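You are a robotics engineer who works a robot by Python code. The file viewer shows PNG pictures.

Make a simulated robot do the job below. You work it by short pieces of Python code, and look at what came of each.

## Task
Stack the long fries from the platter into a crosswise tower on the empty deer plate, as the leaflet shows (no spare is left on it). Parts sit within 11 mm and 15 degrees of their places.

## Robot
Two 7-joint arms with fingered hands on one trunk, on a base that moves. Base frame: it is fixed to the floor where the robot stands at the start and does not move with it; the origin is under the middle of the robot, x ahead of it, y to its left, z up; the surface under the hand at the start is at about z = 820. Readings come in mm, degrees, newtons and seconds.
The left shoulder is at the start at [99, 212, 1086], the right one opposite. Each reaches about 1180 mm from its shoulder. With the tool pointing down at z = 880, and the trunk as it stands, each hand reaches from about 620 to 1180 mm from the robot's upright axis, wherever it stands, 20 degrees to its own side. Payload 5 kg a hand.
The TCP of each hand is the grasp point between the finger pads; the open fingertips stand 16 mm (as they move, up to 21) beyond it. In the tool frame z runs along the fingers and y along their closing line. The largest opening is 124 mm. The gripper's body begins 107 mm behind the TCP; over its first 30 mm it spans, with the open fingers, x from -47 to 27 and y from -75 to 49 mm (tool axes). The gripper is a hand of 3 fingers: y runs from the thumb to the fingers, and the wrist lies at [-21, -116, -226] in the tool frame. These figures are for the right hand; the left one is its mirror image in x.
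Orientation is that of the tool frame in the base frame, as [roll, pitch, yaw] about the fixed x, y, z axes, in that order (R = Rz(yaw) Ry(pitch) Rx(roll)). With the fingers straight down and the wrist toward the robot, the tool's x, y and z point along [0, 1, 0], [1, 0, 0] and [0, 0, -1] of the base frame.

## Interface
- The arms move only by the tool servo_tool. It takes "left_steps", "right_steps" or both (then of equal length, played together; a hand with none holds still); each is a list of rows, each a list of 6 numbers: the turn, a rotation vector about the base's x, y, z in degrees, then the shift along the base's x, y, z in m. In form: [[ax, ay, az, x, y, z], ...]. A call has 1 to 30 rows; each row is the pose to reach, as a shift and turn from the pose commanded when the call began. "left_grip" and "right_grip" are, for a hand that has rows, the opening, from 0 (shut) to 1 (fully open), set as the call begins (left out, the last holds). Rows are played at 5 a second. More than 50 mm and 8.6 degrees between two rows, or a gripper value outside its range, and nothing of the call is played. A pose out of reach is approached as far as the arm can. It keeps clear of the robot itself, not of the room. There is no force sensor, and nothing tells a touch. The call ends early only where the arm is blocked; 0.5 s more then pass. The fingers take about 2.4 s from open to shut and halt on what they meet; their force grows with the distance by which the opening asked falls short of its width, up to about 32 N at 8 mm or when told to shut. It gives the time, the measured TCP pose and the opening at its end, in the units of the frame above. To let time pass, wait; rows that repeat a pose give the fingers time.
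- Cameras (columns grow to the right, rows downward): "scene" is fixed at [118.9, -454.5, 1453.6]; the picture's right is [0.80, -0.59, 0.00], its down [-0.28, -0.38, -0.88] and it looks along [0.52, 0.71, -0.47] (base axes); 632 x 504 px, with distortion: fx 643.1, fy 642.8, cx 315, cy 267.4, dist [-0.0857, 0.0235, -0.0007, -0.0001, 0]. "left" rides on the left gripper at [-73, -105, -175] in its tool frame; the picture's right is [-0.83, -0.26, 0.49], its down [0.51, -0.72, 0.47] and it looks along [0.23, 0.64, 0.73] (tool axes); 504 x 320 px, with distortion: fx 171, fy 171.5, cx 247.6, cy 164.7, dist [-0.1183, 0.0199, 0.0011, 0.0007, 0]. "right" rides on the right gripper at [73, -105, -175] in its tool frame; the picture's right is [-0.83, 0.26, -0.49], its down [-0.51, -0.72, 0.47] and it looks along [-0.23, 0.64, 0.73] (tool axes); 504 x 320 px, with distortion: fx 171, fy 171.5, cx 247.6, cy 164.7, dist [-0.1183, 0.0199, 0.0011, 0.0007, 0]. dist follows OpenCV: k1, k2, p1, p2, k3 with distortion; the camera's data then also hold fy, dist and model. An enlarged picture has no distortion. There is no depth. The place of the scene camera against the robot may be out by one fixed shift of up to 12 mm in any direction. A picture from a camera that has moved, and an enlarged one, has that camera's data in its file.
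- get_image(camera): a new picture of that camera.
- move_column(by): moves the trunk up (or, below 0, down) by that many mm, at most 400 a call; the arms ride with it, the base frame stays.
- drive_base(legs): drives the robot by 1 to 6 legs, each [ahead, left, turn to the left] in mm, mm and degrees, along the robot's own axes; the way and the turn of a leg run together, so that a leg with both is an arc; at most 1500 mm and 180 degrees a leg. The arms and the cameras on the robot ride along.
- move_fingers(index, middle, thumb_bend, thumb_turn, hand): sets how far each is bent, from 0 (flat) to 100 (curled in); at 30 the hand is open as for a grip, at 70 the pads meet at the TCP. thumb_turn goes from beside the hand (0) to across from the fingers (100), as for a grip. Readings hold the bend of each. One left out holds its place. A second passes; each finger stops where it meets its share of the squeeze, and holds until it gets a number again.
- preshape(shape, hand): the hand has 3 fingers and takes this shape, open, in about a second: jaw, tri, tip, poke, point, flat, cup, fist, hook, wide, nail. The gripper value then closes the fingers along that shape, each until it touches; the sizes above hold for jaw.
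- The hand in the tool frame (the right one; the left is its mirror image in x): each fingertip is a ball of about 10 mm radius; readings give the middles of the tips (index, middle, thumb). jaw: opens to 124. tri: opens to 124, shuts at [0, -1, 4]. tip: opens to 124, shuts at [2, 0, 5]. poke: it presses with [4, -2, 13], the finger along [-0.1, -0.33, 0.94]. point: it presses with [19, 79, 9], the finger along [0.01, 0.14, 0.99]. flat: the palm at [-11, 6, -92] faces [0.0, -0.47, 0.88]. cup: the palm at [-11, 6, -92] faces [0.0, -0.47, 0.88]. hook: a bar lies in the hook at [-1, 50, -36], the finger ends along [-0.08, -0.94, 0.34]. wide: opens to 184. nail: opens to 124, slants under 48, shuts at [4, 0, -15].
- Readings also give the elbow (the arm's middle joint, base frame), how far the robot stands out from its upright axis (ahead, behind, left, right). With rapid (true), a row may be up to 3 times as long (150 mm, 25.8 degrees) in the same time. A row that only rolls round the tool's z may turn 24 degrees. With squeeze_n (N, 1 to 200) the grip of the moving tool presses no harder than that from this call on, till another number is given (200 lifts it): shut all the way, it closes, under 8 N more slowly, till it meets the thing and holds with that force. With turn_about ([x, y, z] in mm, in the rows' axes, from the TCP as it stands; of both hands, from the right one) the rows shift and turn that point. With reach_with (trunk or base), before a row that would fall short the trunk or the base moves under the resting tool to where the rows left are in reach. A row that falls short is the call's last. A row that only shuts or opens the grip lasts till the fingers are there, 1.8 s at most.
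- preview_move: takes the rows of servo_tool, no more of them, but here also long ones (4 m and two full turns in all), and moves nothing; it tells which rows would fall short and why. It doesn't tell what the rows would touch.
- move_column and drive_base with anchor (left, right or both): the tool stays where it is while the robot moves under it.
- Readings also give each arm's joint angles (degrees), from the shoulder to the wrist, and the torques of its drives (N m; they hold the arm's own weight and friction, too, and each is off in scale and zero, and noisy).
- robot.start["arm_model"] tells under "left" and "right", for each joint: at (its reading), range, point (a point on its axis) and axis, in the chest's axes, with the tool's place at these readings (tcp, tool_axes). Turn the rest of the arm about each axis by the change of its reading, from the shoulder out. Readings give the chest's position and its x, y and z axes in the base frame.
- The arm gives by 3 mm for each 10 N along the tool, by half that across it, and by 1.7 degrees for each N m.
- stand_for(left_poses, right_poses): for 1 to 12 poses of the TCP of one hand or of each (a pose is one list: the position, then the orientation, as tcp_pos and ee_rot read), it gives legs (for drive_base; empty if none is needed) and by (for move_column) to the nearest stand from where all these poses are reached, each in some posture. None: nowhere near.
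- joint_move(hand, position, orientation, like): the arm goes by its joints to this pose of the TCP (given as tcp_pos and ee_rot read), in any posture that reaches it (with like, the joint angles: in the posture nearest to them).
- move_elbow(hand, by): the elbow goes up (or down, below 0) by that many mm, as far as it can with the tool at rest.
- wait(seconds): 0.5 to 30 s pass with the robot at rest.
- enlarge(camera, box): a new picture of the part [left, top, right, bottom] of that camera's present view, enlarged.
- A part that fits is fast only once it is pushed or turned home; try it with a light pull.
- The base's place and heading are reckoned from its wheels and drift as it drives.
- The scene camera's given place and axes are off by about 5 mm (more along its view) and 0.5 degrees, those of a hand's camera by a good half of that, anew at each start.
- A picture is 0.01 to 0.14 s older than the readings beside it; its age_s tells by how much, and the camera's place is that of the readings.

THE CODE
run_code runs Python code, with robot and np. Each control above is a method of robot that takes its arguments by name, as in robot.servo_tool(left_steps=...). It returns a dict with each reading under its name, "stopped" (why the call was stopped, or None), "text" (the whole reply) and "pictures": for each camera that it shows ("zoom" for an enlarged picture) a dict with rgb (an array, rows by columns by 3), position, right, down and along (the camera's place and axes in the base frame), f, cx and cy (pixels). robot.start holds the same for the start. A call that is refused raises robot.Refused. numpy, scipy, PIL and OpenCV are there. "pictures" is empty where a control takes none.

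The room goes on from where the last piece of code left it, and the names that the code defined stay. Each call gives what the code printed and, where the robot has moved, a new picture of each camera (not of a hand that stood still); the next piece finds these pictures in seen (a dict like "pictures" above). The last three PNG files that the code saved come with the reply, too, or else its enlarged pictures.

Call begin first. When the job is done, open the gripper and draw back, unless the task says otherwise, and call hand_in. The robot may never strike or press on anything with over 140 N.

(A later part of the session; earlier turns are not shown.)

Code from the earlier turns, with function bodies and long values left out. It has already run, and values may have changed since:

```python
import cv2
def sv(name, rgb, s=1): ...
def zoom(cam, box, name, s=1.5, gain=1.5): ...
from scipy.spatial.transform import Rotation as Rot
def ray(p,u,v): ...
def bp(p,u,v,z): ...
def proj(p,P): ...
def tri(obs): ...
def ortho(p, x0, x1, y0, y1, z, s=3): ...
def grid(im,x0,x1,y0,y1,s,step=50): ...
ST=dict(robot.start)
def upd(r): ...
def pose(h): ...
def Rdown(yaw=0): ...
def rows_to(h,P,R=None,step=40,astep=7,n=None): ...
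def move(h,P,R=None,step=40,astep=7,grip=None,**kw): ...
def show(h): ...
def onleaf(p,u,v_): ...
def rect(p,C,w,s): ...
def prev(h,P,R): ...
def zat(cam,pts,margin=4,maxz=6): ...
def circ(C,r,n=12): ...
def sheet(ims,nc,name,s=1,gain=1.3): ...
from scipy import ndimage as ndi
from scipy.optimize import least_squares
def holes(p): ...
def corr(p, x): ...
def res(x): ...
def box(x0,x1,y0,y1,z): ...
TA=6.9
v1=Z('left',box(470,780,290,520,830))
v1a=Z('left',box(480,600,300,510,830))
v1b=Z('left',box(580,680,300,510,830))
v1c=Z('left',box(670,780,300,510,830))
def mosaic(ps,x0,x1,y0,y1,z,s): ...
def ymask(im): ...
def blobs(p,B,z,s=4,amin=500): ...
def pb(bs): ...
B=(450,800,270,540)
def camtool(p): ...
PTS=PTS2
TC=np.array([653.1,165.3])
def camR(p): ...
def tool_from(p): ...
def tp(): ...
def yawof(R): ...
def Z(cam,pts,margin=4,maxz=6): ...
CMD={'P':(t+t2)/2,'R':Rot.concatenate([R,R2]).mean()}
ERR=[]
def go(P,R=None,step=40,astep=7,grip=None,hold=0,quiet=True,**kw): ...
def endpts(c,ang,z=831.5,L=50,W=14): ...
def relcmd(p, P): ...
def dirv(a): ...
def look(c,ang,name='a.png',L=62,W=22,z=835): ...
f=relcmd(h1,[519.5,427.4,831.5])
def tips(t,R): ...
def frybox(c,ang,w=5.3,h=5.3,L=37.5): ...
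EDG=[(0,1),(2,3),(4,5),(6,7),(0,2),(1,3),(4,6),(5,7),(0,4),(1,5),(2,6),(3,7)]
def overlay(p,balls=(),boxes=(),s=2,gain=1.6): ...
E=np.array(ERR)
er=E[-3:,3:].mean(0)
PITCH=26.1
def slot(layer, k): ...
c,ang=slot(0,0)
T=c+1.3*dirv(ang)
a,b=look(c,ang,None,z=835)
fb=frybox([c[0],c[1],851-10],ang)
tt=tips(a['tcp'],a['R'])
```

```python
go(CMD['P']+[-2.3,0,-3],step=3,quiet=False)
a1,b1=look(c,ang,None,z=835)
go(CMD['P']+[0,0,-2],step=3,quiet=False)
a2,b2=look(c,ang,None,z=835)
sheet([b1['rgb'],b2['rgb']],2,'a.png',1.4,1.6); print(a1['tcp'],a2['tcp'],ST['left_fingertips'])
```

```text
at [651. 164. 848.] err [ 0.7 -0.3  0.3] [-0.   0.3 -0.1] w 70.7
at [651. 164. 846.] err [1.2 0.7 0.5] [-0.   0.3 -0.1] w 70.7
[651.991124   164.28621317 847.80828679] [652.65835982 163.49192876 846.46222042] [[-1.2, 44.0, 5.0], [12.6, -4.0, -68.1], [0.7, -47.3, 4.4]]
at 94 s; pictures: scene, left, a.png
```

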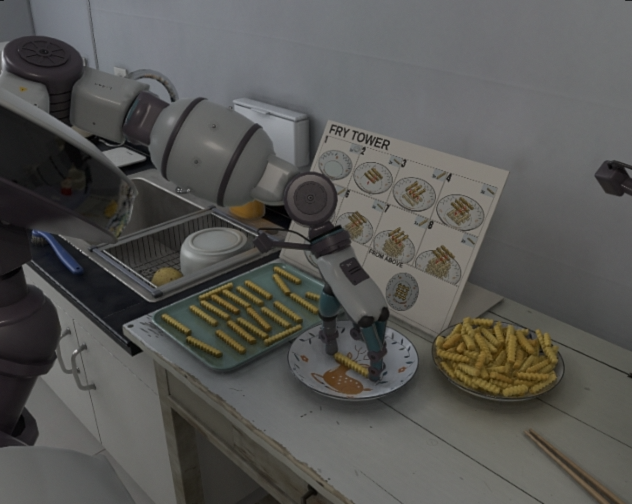

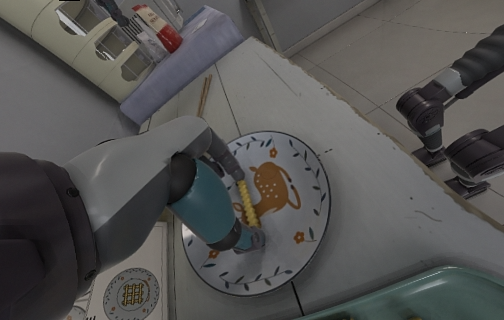

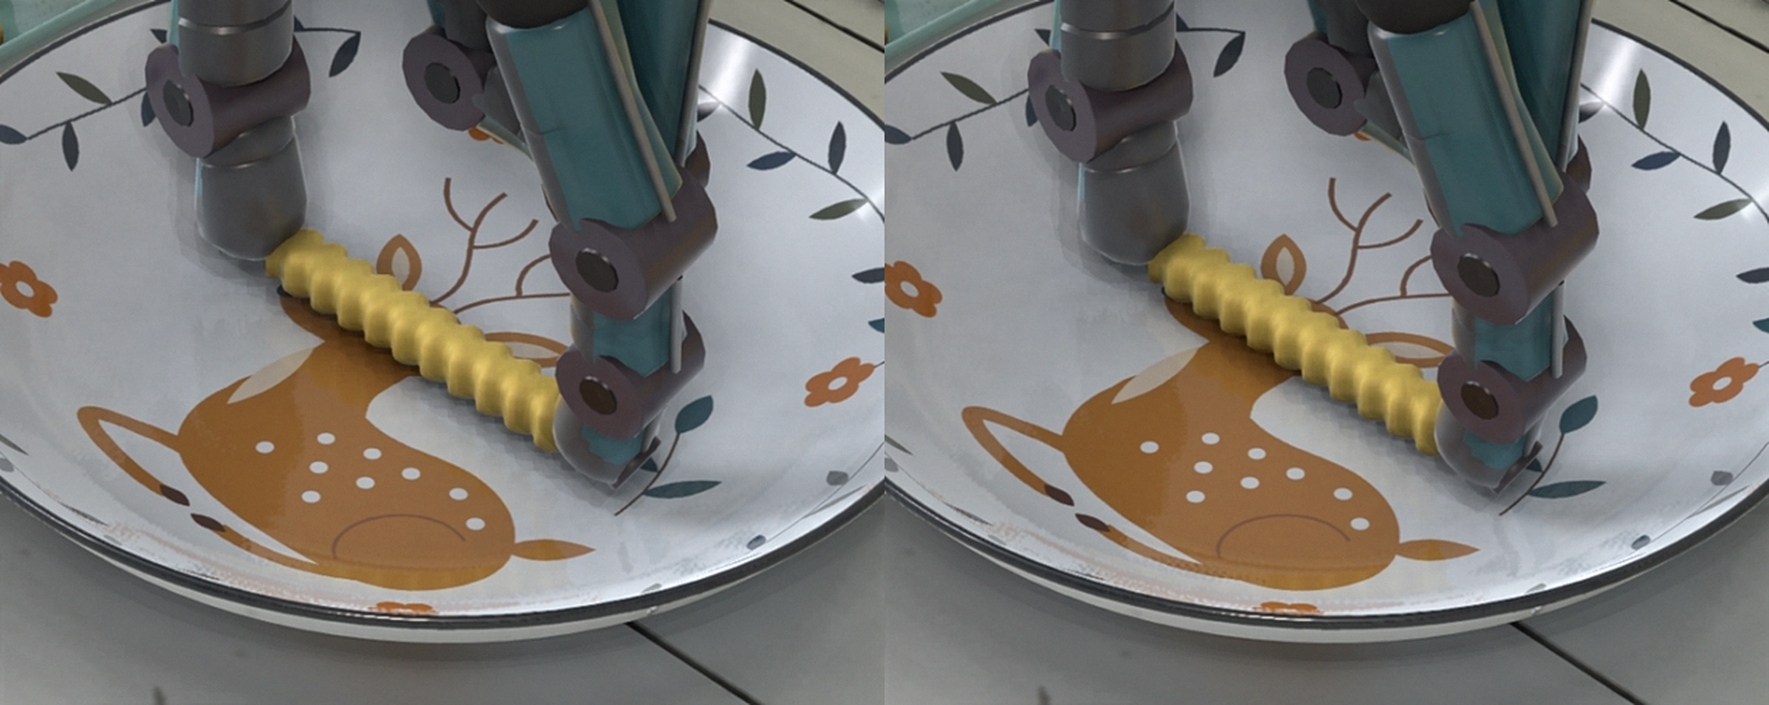

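```python
go(CMD['P']+[0,0,-1.3],step=3,quiet=False)
a1,b1=look(c,ang,None,z=835); print(ST['left_fingertips'])
go(CMD['P'],grip=0.66,hold=3,quiet=False)
a2,b2=look(c,ang,None,z=835)
sheet([b1['rgb'],b2['rgb']],2,'a.png',1.4,1.6); print(a1['tcp'],a2['tcp'],ST['left_fingertips'])
go(CMD['P']+[0,0,25],step=8)
go([690,170,900],quiet=False)
a3,b3=look(c,ang,'b.png',z=835)
for zz in (834.8,):
    pb(blobs(a3,(610,700,110,220),zz)); print(a3['tcp'])
```

```text
at [651.  164.  844.7] err [ 0.2 -0.4  0.2] [-0.   0.3 -0.1] w 70.7
[[-1.2, 44.0, 5.0], [12.6, -4.0, -68.1], [0.7, -47.3, 4.4]]
at [651.  164.  844.7] err [ 0.2 -0.4  0.2] [-0.   0.3 -0.1] w 83.0
[651.4909478  165.39006437 845.05066837] [651.41122244 165.46816857 845.17212201] [[0.4, 50.0, 4.1], [13.1, -4.0, -56.7], [-0.5, -51.6, 4.4]]
at [690. 170. 900.] err [-0.6  0.5  0.7] [-0.   0.3 -0.1] w 83.0
[633.2 153.4] ang -104.3 L 77.3 W 49.4
[688.48735687 169.41225699 900.55882352]
at 98 s; pictures: scene, left, a.png, b.png
```

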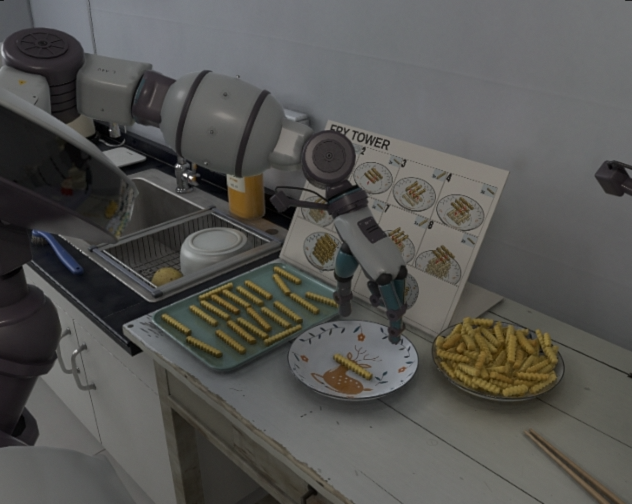

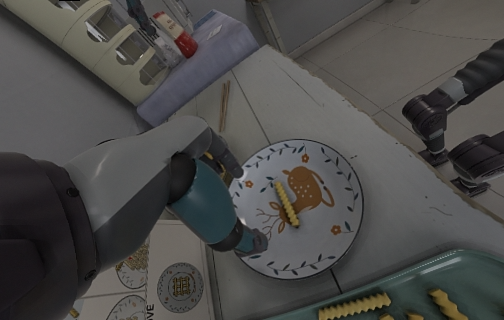

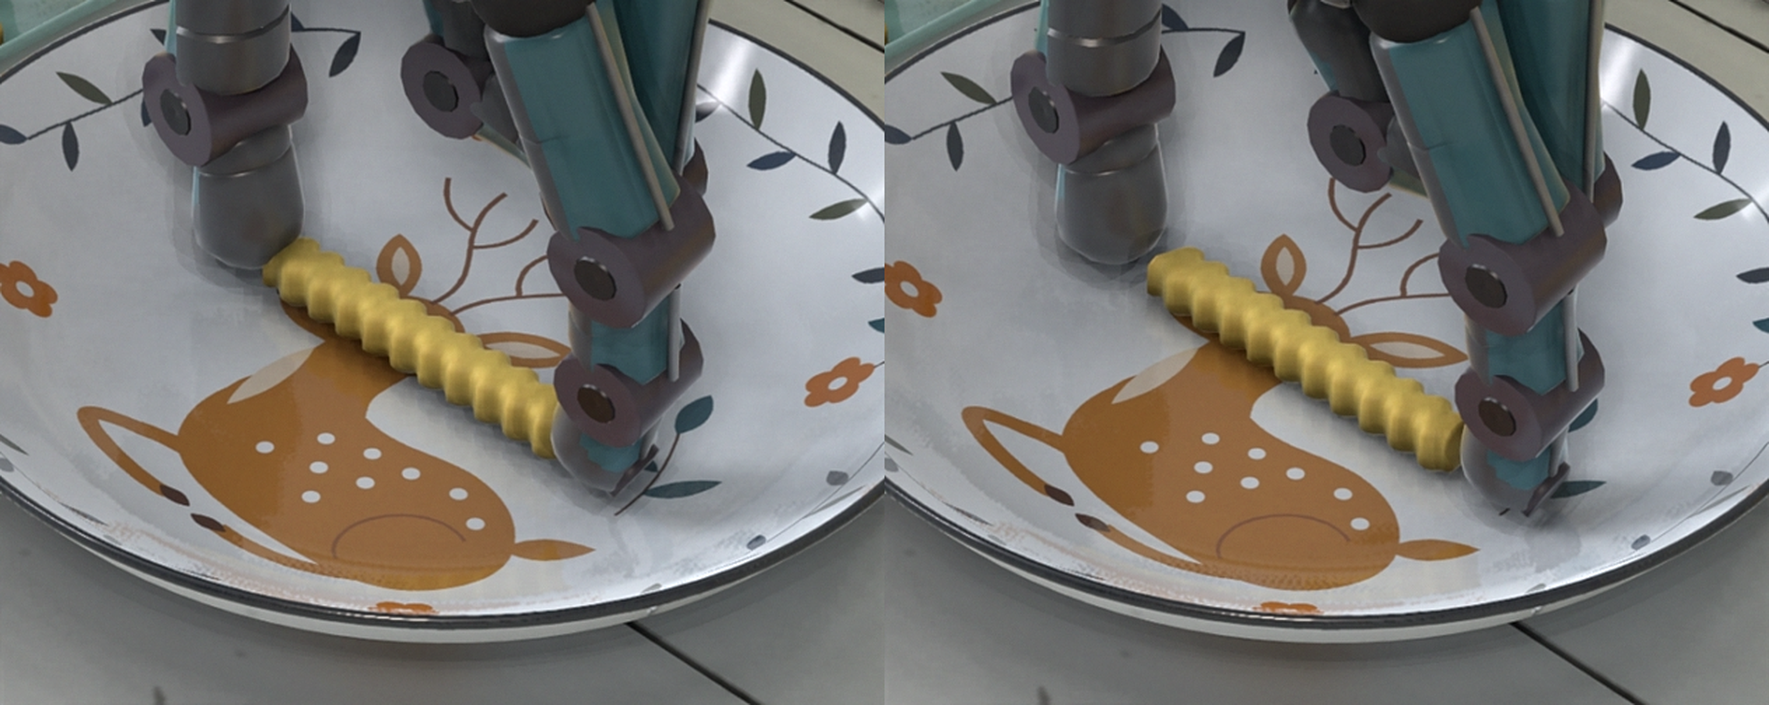

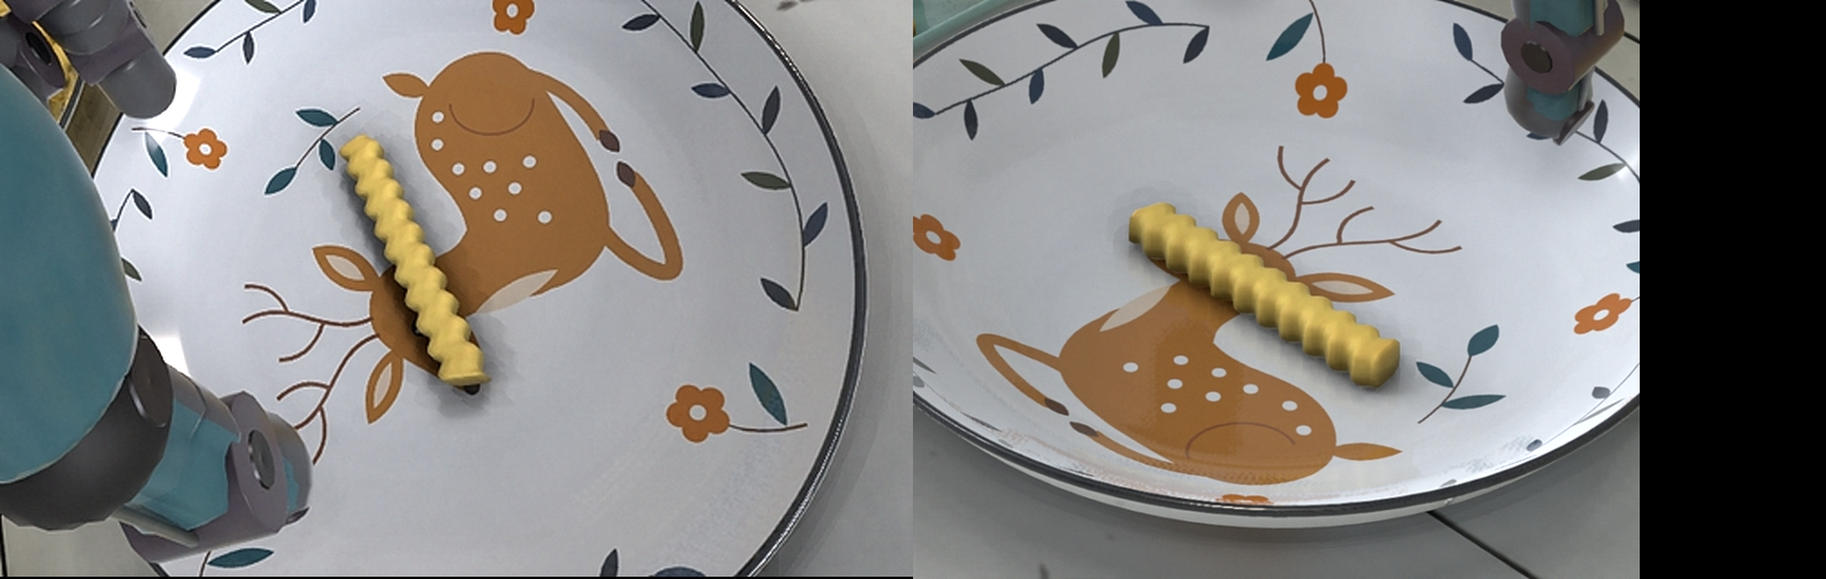

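```python
def ymask(im,gr=0.0):
    im=im.astype(float); R_,G,Bc=im[...,0],im[...,1],im[...,2]
    return ((R_-Bc)/(R_+G+Bc+10)>0.17)&(R_>=G*1.0)&(R_>30)&(G>=gr*R_)
def blobs(p,B,z,s=4,amin=500,gr=0.0):
    im=ortho(p,*B,z,s); m=ndi.binary_opening(ymask(im,gr),iterations=2); m=ndi.binary_fill_holes(m)
    lab,n=ndi.label(m); out=[]
    for i in range(1,n+1):
        r_,c_=np.nonzero(lab==i); a=len(r_)/s/s
        if a<amin: continue
        P=np.stack([B[1]-(r_+.5)/s,B[3]-(c_+.5)/s],-1); c=P.mean(0)
        w,V=np.linalg.eigh(np.cov((P-c).T)); d=V[:,1]; 
        ang=np.degrees(np.arctan2(d[1],d[0])); ang=(ang+135)%180-135
        out.append(dict(c=c,ang=ang,L=np.sqrt(12*w[1]),W=np.sqrt(12*w[0]),a=a))
    return out
def reg(p,verbose=False):
    # refine picture's pose on the plate's marks
    hh=np.array(holes(p))
    if len(hh)<2: print('no reg'); return p
    uv=proj(p,PTS); d=np.linalg.norm(uv[:,None]-hh[None],axis=2)
    pxmm=p['f']/np.linalg.norm(p['position']-PTS.mean(0))
    ok=d.min(1)<3.2*pxmm
    if ok.sum()<2: print('no reg'); return p
    tg=hh[d.argmin(1)][ok]
    f=lambda x:np.r_[((proj(corr(p,x),PTS[ok])-tg)/0.3).ravel(),x/np.array([.8,.8,.8,.12,.12,.12])]
    s=least_squares(f,np.zeros(6),loss='soft_l1')
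    if verbose: print('reg',ok.sum(),s.x.round(2))
    return corr(p,s.x)
a3r=reg(a3,1); b3r=reg(b3,1)
ob=[]
for p in (a3r,b3r):
    bs=blobs(p,(610,700,110,220),834.5,gr=0.76); pb(bs); ob.append((p,*proj(p,[*bs[0]['c'],834.5])[0]))
print(tri(ob))
P,_=tri(ob)
sv('a.png',overlay(b3r,[],[frybox(P,-83.1)],2))
```

```text
reg 12 [ 0.13  0.51 -0.05 -0.05  0.02 -0.  ]
reg 12 [ 0.03 -0.16 -0.03 -0.01  0.    0.01]
[653.1 163.6] ang -83.0 L 76.1 W 10.8
[653.1 165.3] ang -84.2 L 78.7 W 16.1
(array([652.60285884, 164.24307408, 835.542668  ]), [0.3, 0.3])
at 98 s; pictures: a.png
```

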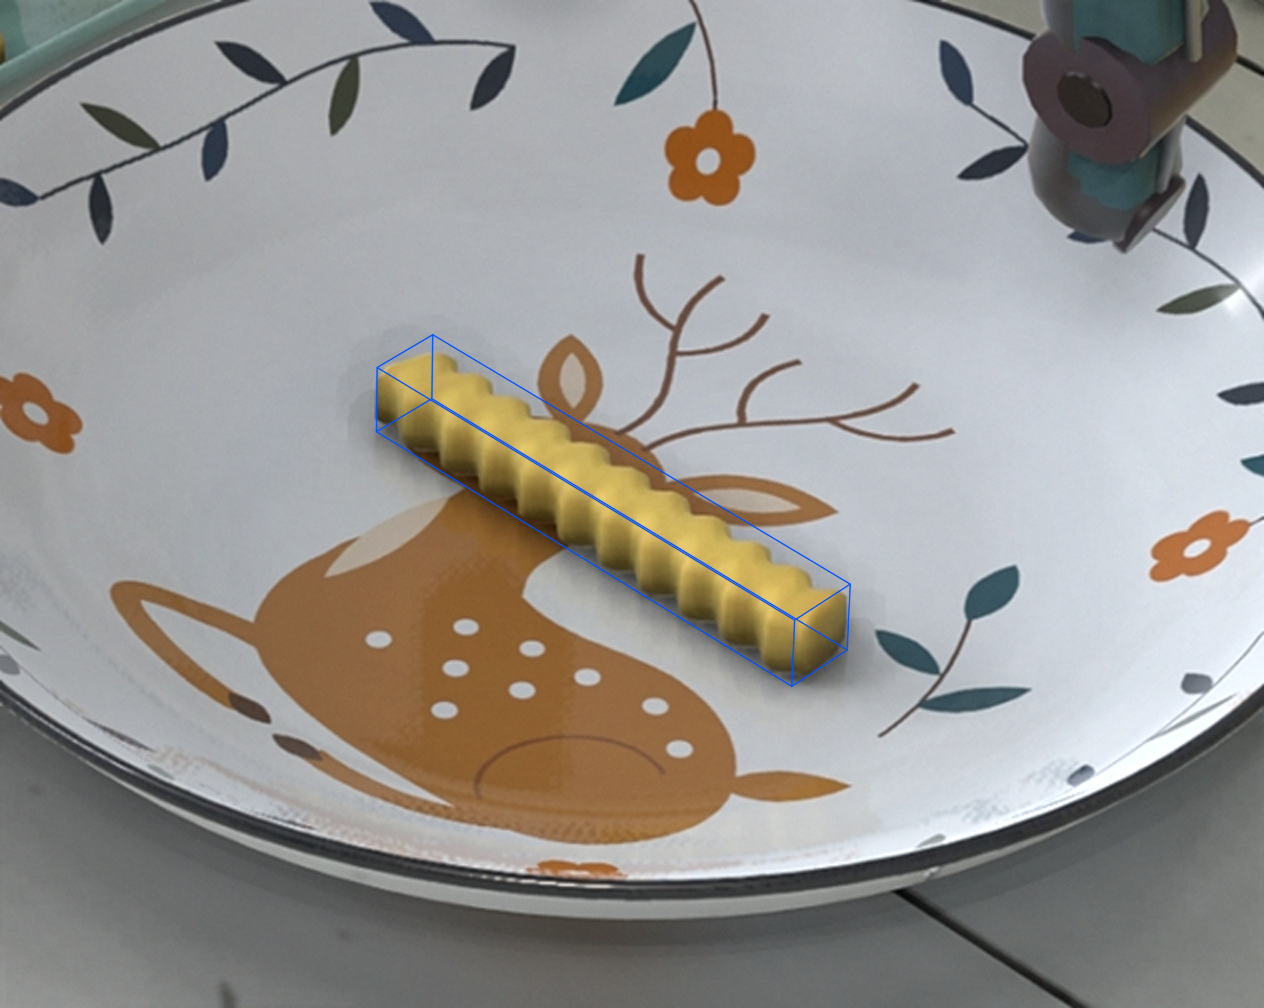

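```python
F={'L1':((482,482),(494,407)),'L3':((534,479),(544,404)),'L4':((559,481),(571,407)),'L5':((585,488),(594,413)),'L6':((610,491),(620,417)),'L7':((638,487),(644,412)),'L8':((662,496),(669,421)),'L9':((721,484),(701,412)),'L10':((738,510),(744,434)),
'R1':((484,393),(505,320)),'R2':((534,381),(541,304)),'R3':((564,395),(568,319)),'R4':((582,392),(593,317)),'R5':((615,410),(608,334)),'R6':((635,396),(642,320)),'R7':((665,400),(666,324)),'R8':((704,404),(708,328)),'R9':((728,392),(755,320)),'CL':((560,496),(636,505)),'CR':((581,305),(658,308))}
M={}
for k,(p,q) in F.items():
    p=np.array(p,float);q=np.array(q,float); M[k]=[(p+q)/2,np.degrees(np.arctan2(*(q-p)[::-1]))]
bs=blobs(v1,B,831.5)
for k in M:
    b_=min(bs,key=lambda b:np.linalg.norm(b['c']-M[k][0]))
    if np.linalg.norm(b_['c']-M[k][0])<3 and b_['W']<15: M[k]=[b_['c'],b_['ang']]
    else: print('keep',k)
PLC=np.array([622.0,404.0]); PLA=6.9; PLH=np.array([153.5,111.0]); PLR=28
def rimdist(q):
    d=q[:2]-PLC; l=np.abs([d@dirv(PLA)[:2],d@dirv(PLA+90)[:2]])-(PLH-PLR)
    return PLR-(np.linalg.norm(np.maximum(l,0))+min(max(l),0))
def frydist(q,c,a):
    d=q[:2]-c[:2]; l=np.abs([d@dirv(a)[:2],d@dirv(a+90)[:2]])-[37.5,6]
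    return np.linalg.norm(np.maximum(l,0))+min(max(l),0)
def clear(k,MM=None,half=49.5):
    MM=MM or M; c,a=MM[k]; out=[]
    for s in (-1,1):
        q=c+s*half*dirv(a)[:2]
        ds=[(frydist(q,*MM[j])-9.5,j) for j in MM if j!=k]+[(rimdist(q)-12.5,'rim')]
        d,j=min(ds); out.append((round(float(d),1),j))
    return out
def report():
    for k in M: print(k,M[k][0].round(1),round(M[k][1],1),clear(k))
report()
im=mosaic([v1,v1a,v1b,v1c],*B,833,3)
for xx in np.arange(450,800,1.):
    for yy in np.arange(270,540,1.):
        if abs(rimdist(np.array([xx,yy])))<0.3: im[int((800-xx)*3)-1,int((540-yy)*3)-1]=(255,0,0)
sv('a.png',np.clip(im*1.3,0,255))
```

```text
L1 [487.8 444.1] -80.7 [(-7.5, 'rim'), (-4.0, 'R1')]
L3 [539.2 441.7] -82.4 [(1.6, 'rim'), (3.8, 'R3')]
L4 [565.  443.6] -80.7 [(-4.7, 'CL'), (-7.4, 'R3')]
L5 [590.  450.7] -83.0 [(-13.9, 'CL'), (2.1, 'R4')]
L6 [615.3 454.3] -83.3 [(-13.3, 'CL'), (-9.0, 'R5')]
L7 [641.4 449.8] -86.2 [(-8.1, 'CL'), (-4.1, 'R6')]
L8 [666.3 459. ] -85.5 [(-0.2, 'rim'), (0.7, 'R7')]
L9 [712.8 448.3] -104.6 [(-0.8, 'L10'), (-9.8, 'R8')]
L10 [742.1 471.9] -85.3 [(-4.3, 'rim'), (15.5, 'rim')]
R1 [494.9 356.5] -74.1 [(-2.6, 'L1'), (16.6, 'R2')]
R2 [537.7 342.4] -85.0 [(3.5, 'L3'), (-2.0, 'rim')]
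R3 [566.8 356.4] -87.3 [(-8.8, 'L4'), (2.3, 'CR')]
R4 [587.8 354.3] -82.7 [(-3.4, 'L4'), (-15.1, 'CR')]
R5 [612.1 371.9] -94.2 [(-12.1, 'L6'), (1.0, 'R4')]
R6 [639.  357.8] -85.7 [(-4.0, 'L7'), (-13.2, 'CR')]
R7 [666.5 361.9] -88.7 [(0.4, 'L8'), (2.1, 'rim')]
R8 [707.6 365.8] -87.4 [(-13.1, 'L9'), (1.0, 'rim')]
R9 [742.6 356.2] -69.7 [(4.0, 'R8'), (-11.5, 'rim')]
CL [598.8 500. ] 7.0 [(0.5, 'rim'), (0.3, 'rim')]
CR [618.5 305.5] 1.5 [(5.3, 'R3'), (-3.6, 'rim')]
at 98 s; pictures: a.png
```

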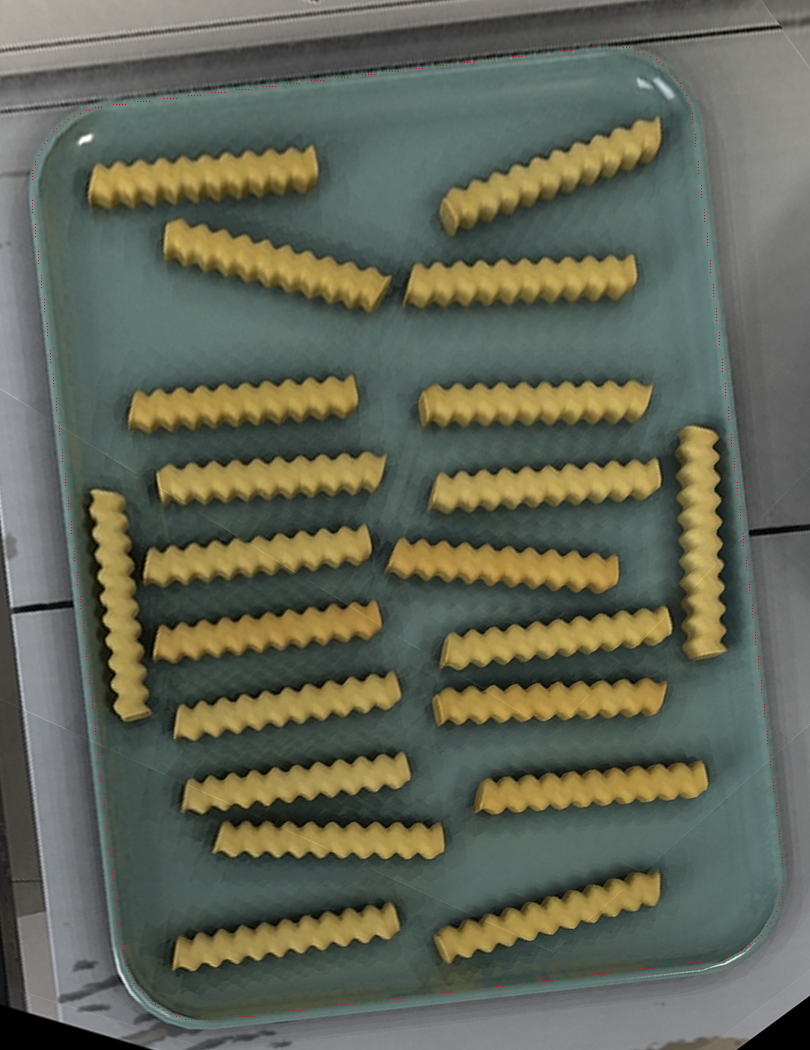

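```python
ZF=831.5; ZPICK=840.6; GOPEN=0.64
def strip(p,c,ang,z,T=55,W=16,s=4):
    t=(np.arange(int(2*T*s))+.5)/s-T; w=(np.arange(int(2*W*s))+.5)/s-W
    Wg,Tg=np.meshgrid(w,t,indexing='ij')
    P=np.array([c[0],c[1],z])+Tg.reshape(-1,1)*dirv(ang)+Wg.reshape(-1,1)*dirv(ang+90)
    uv=proj(p,P).astype(np.float32)
    return cv2.remap(np.asarray(p['rgb']).astype(np.uint8),uv[:,0].reshape(Tg.shape),uv[:,1].reshape(Tg.shape),cv2.INTER_CUBIC),t,w
def latfit(p,c,ang,z,t0=-15,t1=30,gr=0.0):
    im,t,w=strip(p,c,ang,z); m=ndi.binary_opening(ymask(im,gr),iterations=1)
    m&=(np.abs(w)<9.5)[:,None]
    sel=(t>t0)&(t<t1); n=m[:,sel].sum(0); cen=(m[:,sel]*w[:,None]).sum(0)/np.maximum(n,1)
    ok=n>10; k=np.polyfit(t[sel][ok],cen[ok],1)
    core=m[np.abs(w-np.polyval(k,37))<3].mean(0)>0.5
    i=np.searchsorted(t,25)
    while i<len(t)-1 and core[i]: i+=1
    return dict(lat=float(k[1]),dang=float(np.degrees(k[0])),W=float(n.mean()/4),end=float(t[i]))
def safez(z=900):
    if CMD['P'][2]<z-1: go([CMD['P'][0],CMD['P'][1],z],step=20)
def hover(k,zt=900,ang=None):
    c,a=M[k]; a=a if ang is None else ang
    safez(zt)
    H_=np.array([*c,0])+28*dirv(a+90)
    go([H_[0],H_[1],max(zt,CMD['P'][2])],a,grip=GOPEN); go([H_[0],H_[1],880],step=30,hold=1)
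    p=Z('left',endpts(c,a,L=62,W=25))
    bs=[b for b in blobs(p,(c[0]-50,c[0]+50,c[1]-50,c[1]+50),ZF) if 70<b['L']<82 and b['W']<14]
    b=min(bs,key=lambda b:np.linalg.norm(b['c']-c)) if bs else None
    if b is None or np.linalg.norm(b['c']-c)>8:
        sv('a.png',np.clip(p['rgb']*1.5,0,255),2); pb(blobs(p,(c[0]-50,c[0]+50,c[1]-50,c[1]+50),ZF)); raise RuntimeError('not found')
    f=relcmd(p,[*b['c'],ZF]); an=b['ang']+yawof(CMD['R'])-yawof(p['R']); an=a+((an-a+90)%180-90)
    print(k,'seen',b['c'].round(1),'L %.1f W %.1f'%(b['L'],b['W']),'cmd',f.round(1),round(an,1))
    return f,an
def toolfit(p,z,**kw):
    # fry against the tool, in one picture
    return latfit(p,p['tcp'],yawof(p['R']),z,**kw)
def descend(f,an,ax=0.0,lat=0.0,z=None,gopen=None):
    T=f+(1.0+ax)*dirv(an)+(0.4+lat)*dirv(an+90)
    go([T[0],T[1],868],an,step=20,grip=gopen); go([T[0],T[1],853],step=8,hold=1)
    p=Z('left',endpts(f,an,L=62,W=22)); r=toolfit(p,ZF+(p['tcp'][2]-CMD['P'][2])*0.5)
    print('  close look',{k:round(v,1) for k,v in r.items()})
    dl=np.clip(r['lat']+0.4+lat,-2,2)
    T=T+dl*dirv(an+90)
    go([T[0],T[1],z or ZPICK],step=4,hold=1,quiet=False)
def close(sq=5):
    go(CMD['P'],grip=0.0,squeeze_n=sq,hold=4); print('  shut',ST['left_gripper_width'],ST['left_fingertips'][0],ST['left_fingertips'][2])
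def inhand(name=None):
    c=CMD['P']-[0,0,9]; an=yawof(CMD['R']); a,b=look(c,an,name,z=c[2])
    r=toolfit(a,a['tcp'][2]-9.1,gr=0.76); print('  in hand',{k:round(v,1) for k,v in r.items()},'w',ST['left_gripper_width'])
    return r,a,b
f,an=hover('L3'); descend(f,an); a0,b0=look(f,an,'a.png'); close(); r,a1,b1=inhand(); go(CMD['P']+[0,0,24],step=6); r,a2,b2=inhand('b.png')
```

```text
L3 seen [537.7 439. ] L 76.4 W 10.8 cmd [540.1 437.4 831.4] -82.9
  close look {'lat': -2.1, 'dang': -0.5, 'W': 11.2, 'end': 36.6}
at [539.  436.3 840.6] err [0.9 1.6 0.3] [0.1 0.1 0.1] w 79.5
  shut 70.8 [0.6, 44.8, 5.4] [0.7, -45.9, 3.7]
  in hand {'lat': 0.3, 'dang': -0.4, 'W': 11.4, 'end': 39.1} w 70.8
  in hand {'lat': 0.5, 'dang': -0.4, 'W': 11.9, 'end': 38.9} w 70.8
at 107 s; pictures: scene, left, a.png, b.png
```

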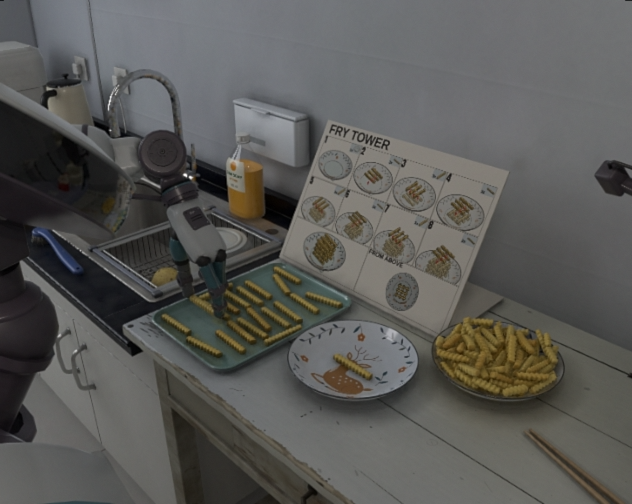

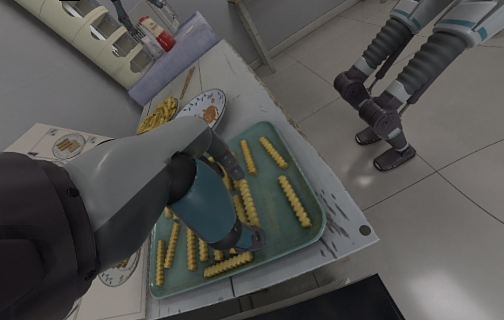

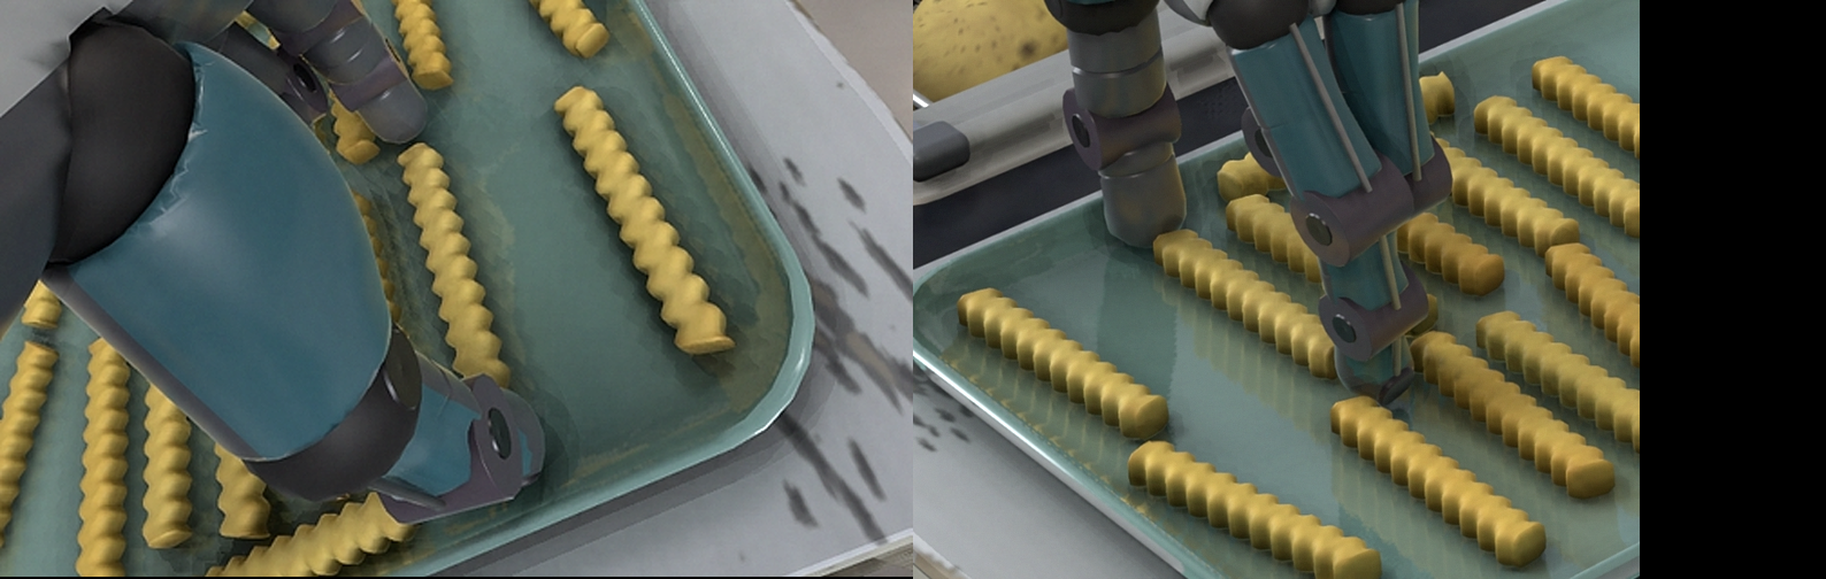

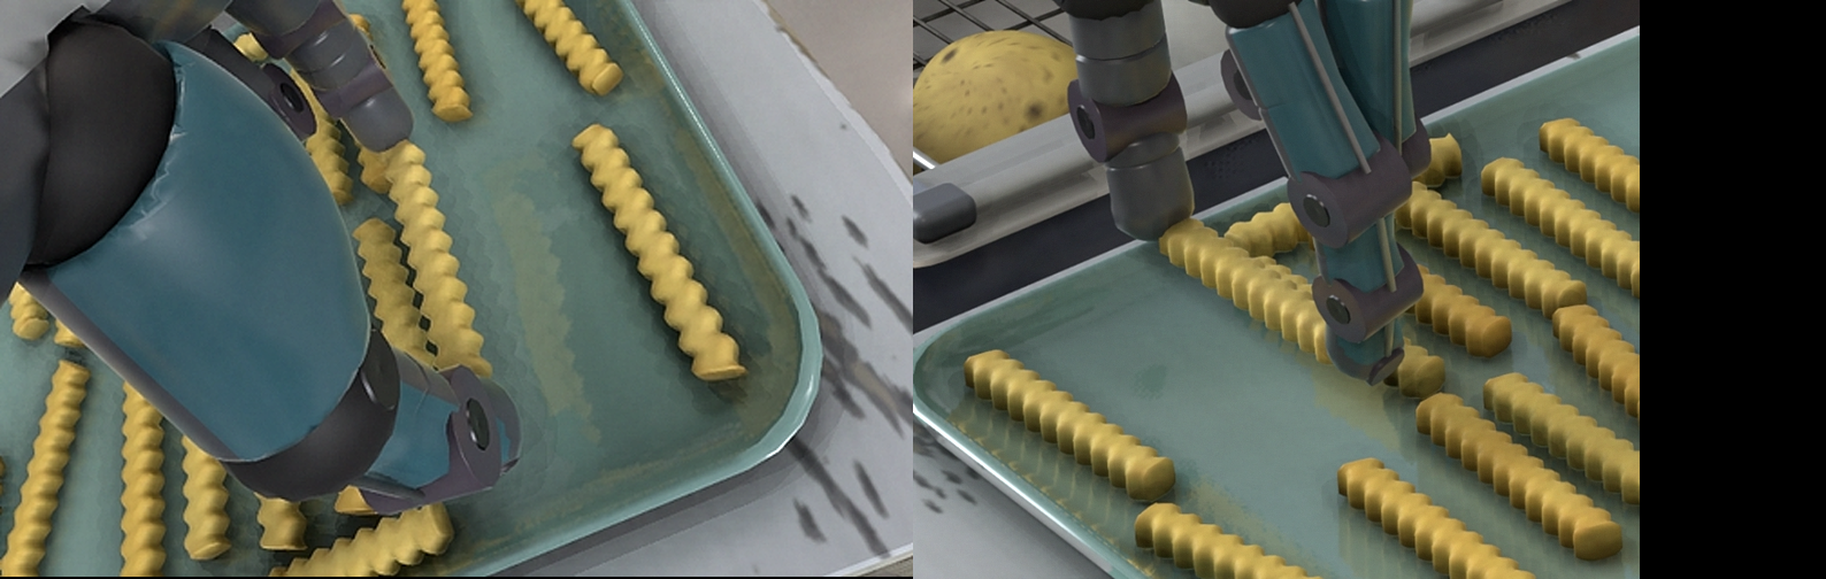

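```python
def holes(p):
    im=np.asarray(p['rgb']).astype(float)
    o=(im[...,0]-im[...,2])/(im.sum(-1)+30)
    m=o>0.09
    hl=ndi.binary_fill_holes(m)&~m
    lab,n=ndi.label(hl); out=[]
    for i in range(1,n+1):
        mm=lab==i; a=mm.sum()
        if 4<a<260:
            md=ndi.binary_dilation(mm,iterations=1); ring=ndi.binary_dilation(mm,iterations=4)&~ndi.binary_dilation(mm,iterations=2)
            if np.percentile(im[ring][:,1]/(im[ring][:,0]+1),80)>0.76: continue
            if im[mm].mean()<im[ring].mean()*1.15: continue
            w=np.clip(0.2-o,0,None)*md
            cy,cx=ndi.center_of_mass(w); out.append((cx,cy))
    return out
def regtool(p,verbose=True):
    q=reg(p,verbose)
    dR=camR(q)*camR(p).inv()
    q=dict(q); q['tcp']=q['position']+dR.apply(p['tcp']-p['position']); q['R']=dR*p['R']
    return q
LH=10.6
def zlayer(l): return 835.5+l*LH
def carry(l,k,flip=False):
    c,ang=slot(l,k); zs=max(905,zlayer(l)+55)
    safez(zs); T=c+0.8*dirv(ang)
    go([T[0],T[1],max(zs,CMD['P'][2])],ang,step=35,astep=7)
    go([T[0],T[1],zlayer(l)+9.1+9],step=12,hold=1)
def align(l,k,dz=0.3,dxy=(0,0),name='a.png',lower=True):
    c,ang=slot(l,k); c=c+np.array([*dxy,0])
    p=regtool(Z('left',np.vstack([circ([*TC,838],80),[CMD['P']]])))
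    h=Z('left',endpts(CMD['P'],ang,z=CMD['P'][2]-9,L=55,W=20))
    r=toolfit(h,h['tcp'][2]-9.1,gr=0.76)
    ok=9.5<r['W']<13.5 and abs(r['lat'])<2.5
    lat=r['lat'] if ok else HAND['lat']
    axo=(ST['left_fingertips'][0][1]+ST['left_fingertips'][2][1])/2
    fc=p['tcp']+p['R'].apply([lat,axo,9.1]); ya=yawof(p['R'])+(HAND['dang'])
    print('  fit',{k_:round(v,1) for k_,v in r.items()},'fry at',fc.round(1),'want',c[:2].round(1),'yaw',round(ya,1),'tcp-cmd',(p['tcp']-CMD['P']).round(1))
    d=np.array([c[0],c[1],zlayer(l)+dz])-fc
    d[:2]=np.clip(d[:2],-4,4)
    go(CMD['P']+[d[0],d[1],-3],yawof(CMD['R'])+np.clip(ang-ya,-2,2))
    if lower: go(CMD['P']+[0,0,d[2]+3],step=2,hold=1,quiet=False)
    return look(c,ang,name,z=zlayer(l))
def release(g=0.66):
    go(CMD['P'],grip=g,hold=3); 
    go(CMD['P']+[0,0,8],step=4); go(CMD['P']+[0,0,32],step=16)
def survey(l,name='b.png',ks=(-1,0,1),moveh=True):
    c,ang=slot(l,0)
    if moveh:
        H_=c+58*dirv(ang+90)-5*dirv(ang); go([H_[0],H_[1],max(zlayer(l)+55,900)],ang,hold=1)
    pts=np.vstack([circ([*TC,838],78),circ([*TC,zlayer(l)+6],50)])
    a=regtool(Z('left',pts),False)
    pts=np.vstack([circ([*TC,830],55),circ([*TC,zlayer(l)+8],55)])
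    b=Z('scene',pts); a2=Z('left',pts); dR=camR(a)*camR(Z('left',pts)).inv()
    for kk in('right','down','along','position'): a2[kk]=a[kk]
    bx=[frybox([*slot(l,k)[0][:2],zlayer(l)],ang) for k in ks]
    ia=overlay(a2,[],bx,1.9,1.4); ib=overlay(b,[],[],1.3,1.5)
    sheet([ia,ib],2,name,1,1)
    return a2,b
HAND=r
carry(0,1); a,b=align(0,1)
```

```text
reg 11 [ 0.37 -0.18 -0.14 -0.01  0.01 -0.05]
  fit {'lat': -0.3, 'dang': -0.2, 'W': 11.5, 'end': 38.9} fry at [678.7 168.9 845.1] want [679.  168.4] yaw -83.2 tcp-cmd [0.  0.8 0.6]
at [679.4 167.1 844.3] err [-0.3  1.1 -0.2] [0.1 0.1 0.2] w 70.7
at 113 s; pictures: scene, left, a.png
```

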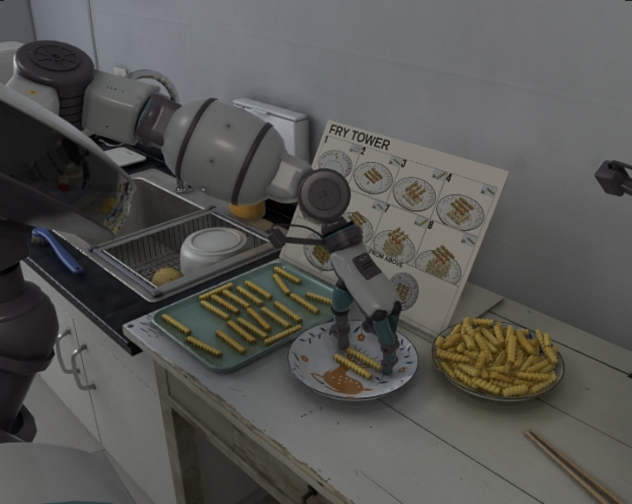

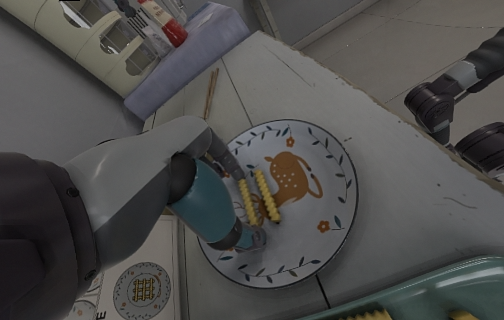

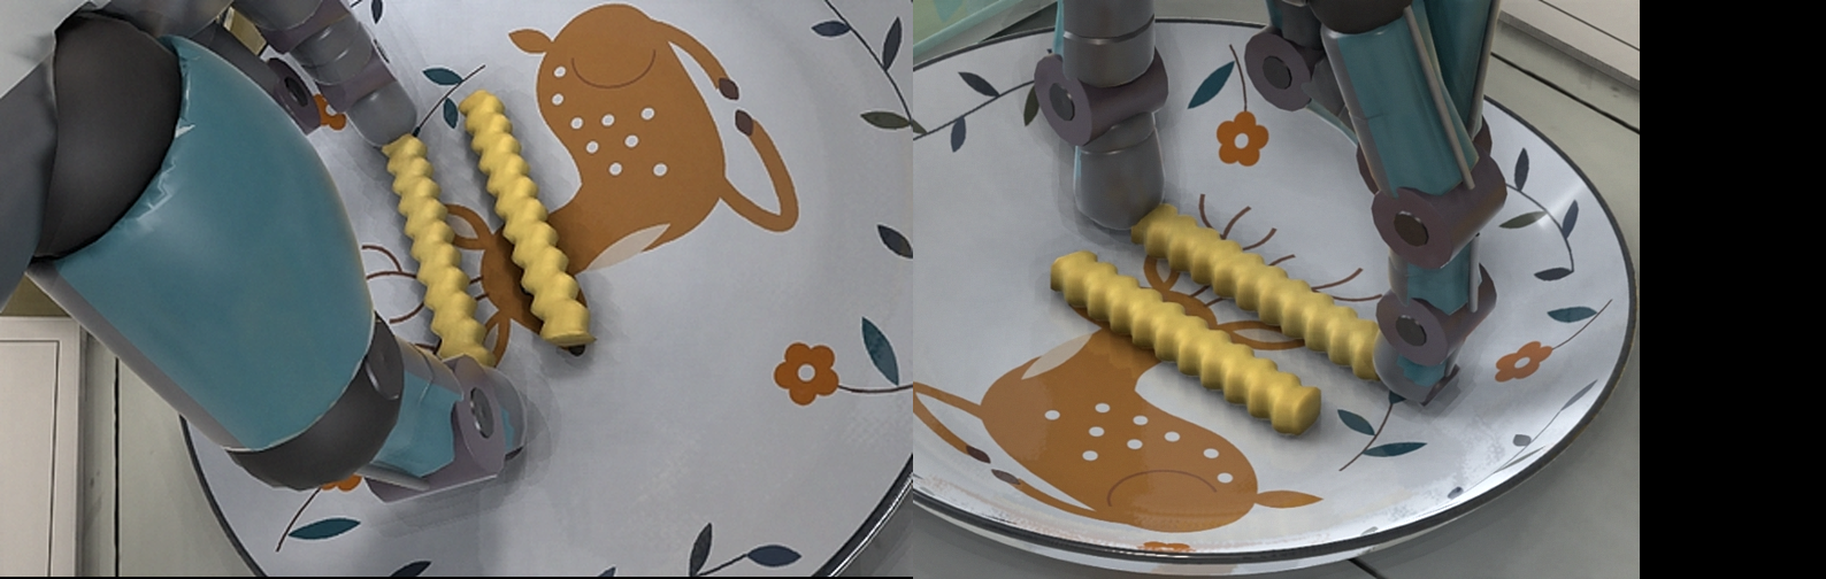

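```python
go(CMD['P'],grip=0.63,hold=3); c,ang=slot(0,1); a2,b2=look(c,ang,None,z=zlayer(0)); sheet([b['rgb'],b2['rgb']],2,'a.png',1.4,1.6); print(ST['left_gripper_width'])
go(CMD['P']+[0,0,8],step=4); go(CMD['P']+[0,0,32],step=16)
del M['L3']
sa_,sb_=survey(0)
def meas(a,l,ks=(-1,0,1)):
    for k in ks:
        c,ang=slot(l,k); r=latfit(a,c,ang,zlayer(l),t0=-30,t1=30,gr=0.76); print('  layer',l,'k',k,{k_:round(v,1) for k_,v in r.items()})
meas(sa_,0,(0,1))
```

```text
78.3
  layer 0 k 0 {'lat': -0.3, 'dang': -0.1, 'W': 10.8, 'end': 40.1}
  layer 0 k 1 {'lat': -0.0, 'dang': -0.1, 'W': 10.5, 'end': 40.4}
at 117 s; pictures: scene, left, a.png, b.png
```

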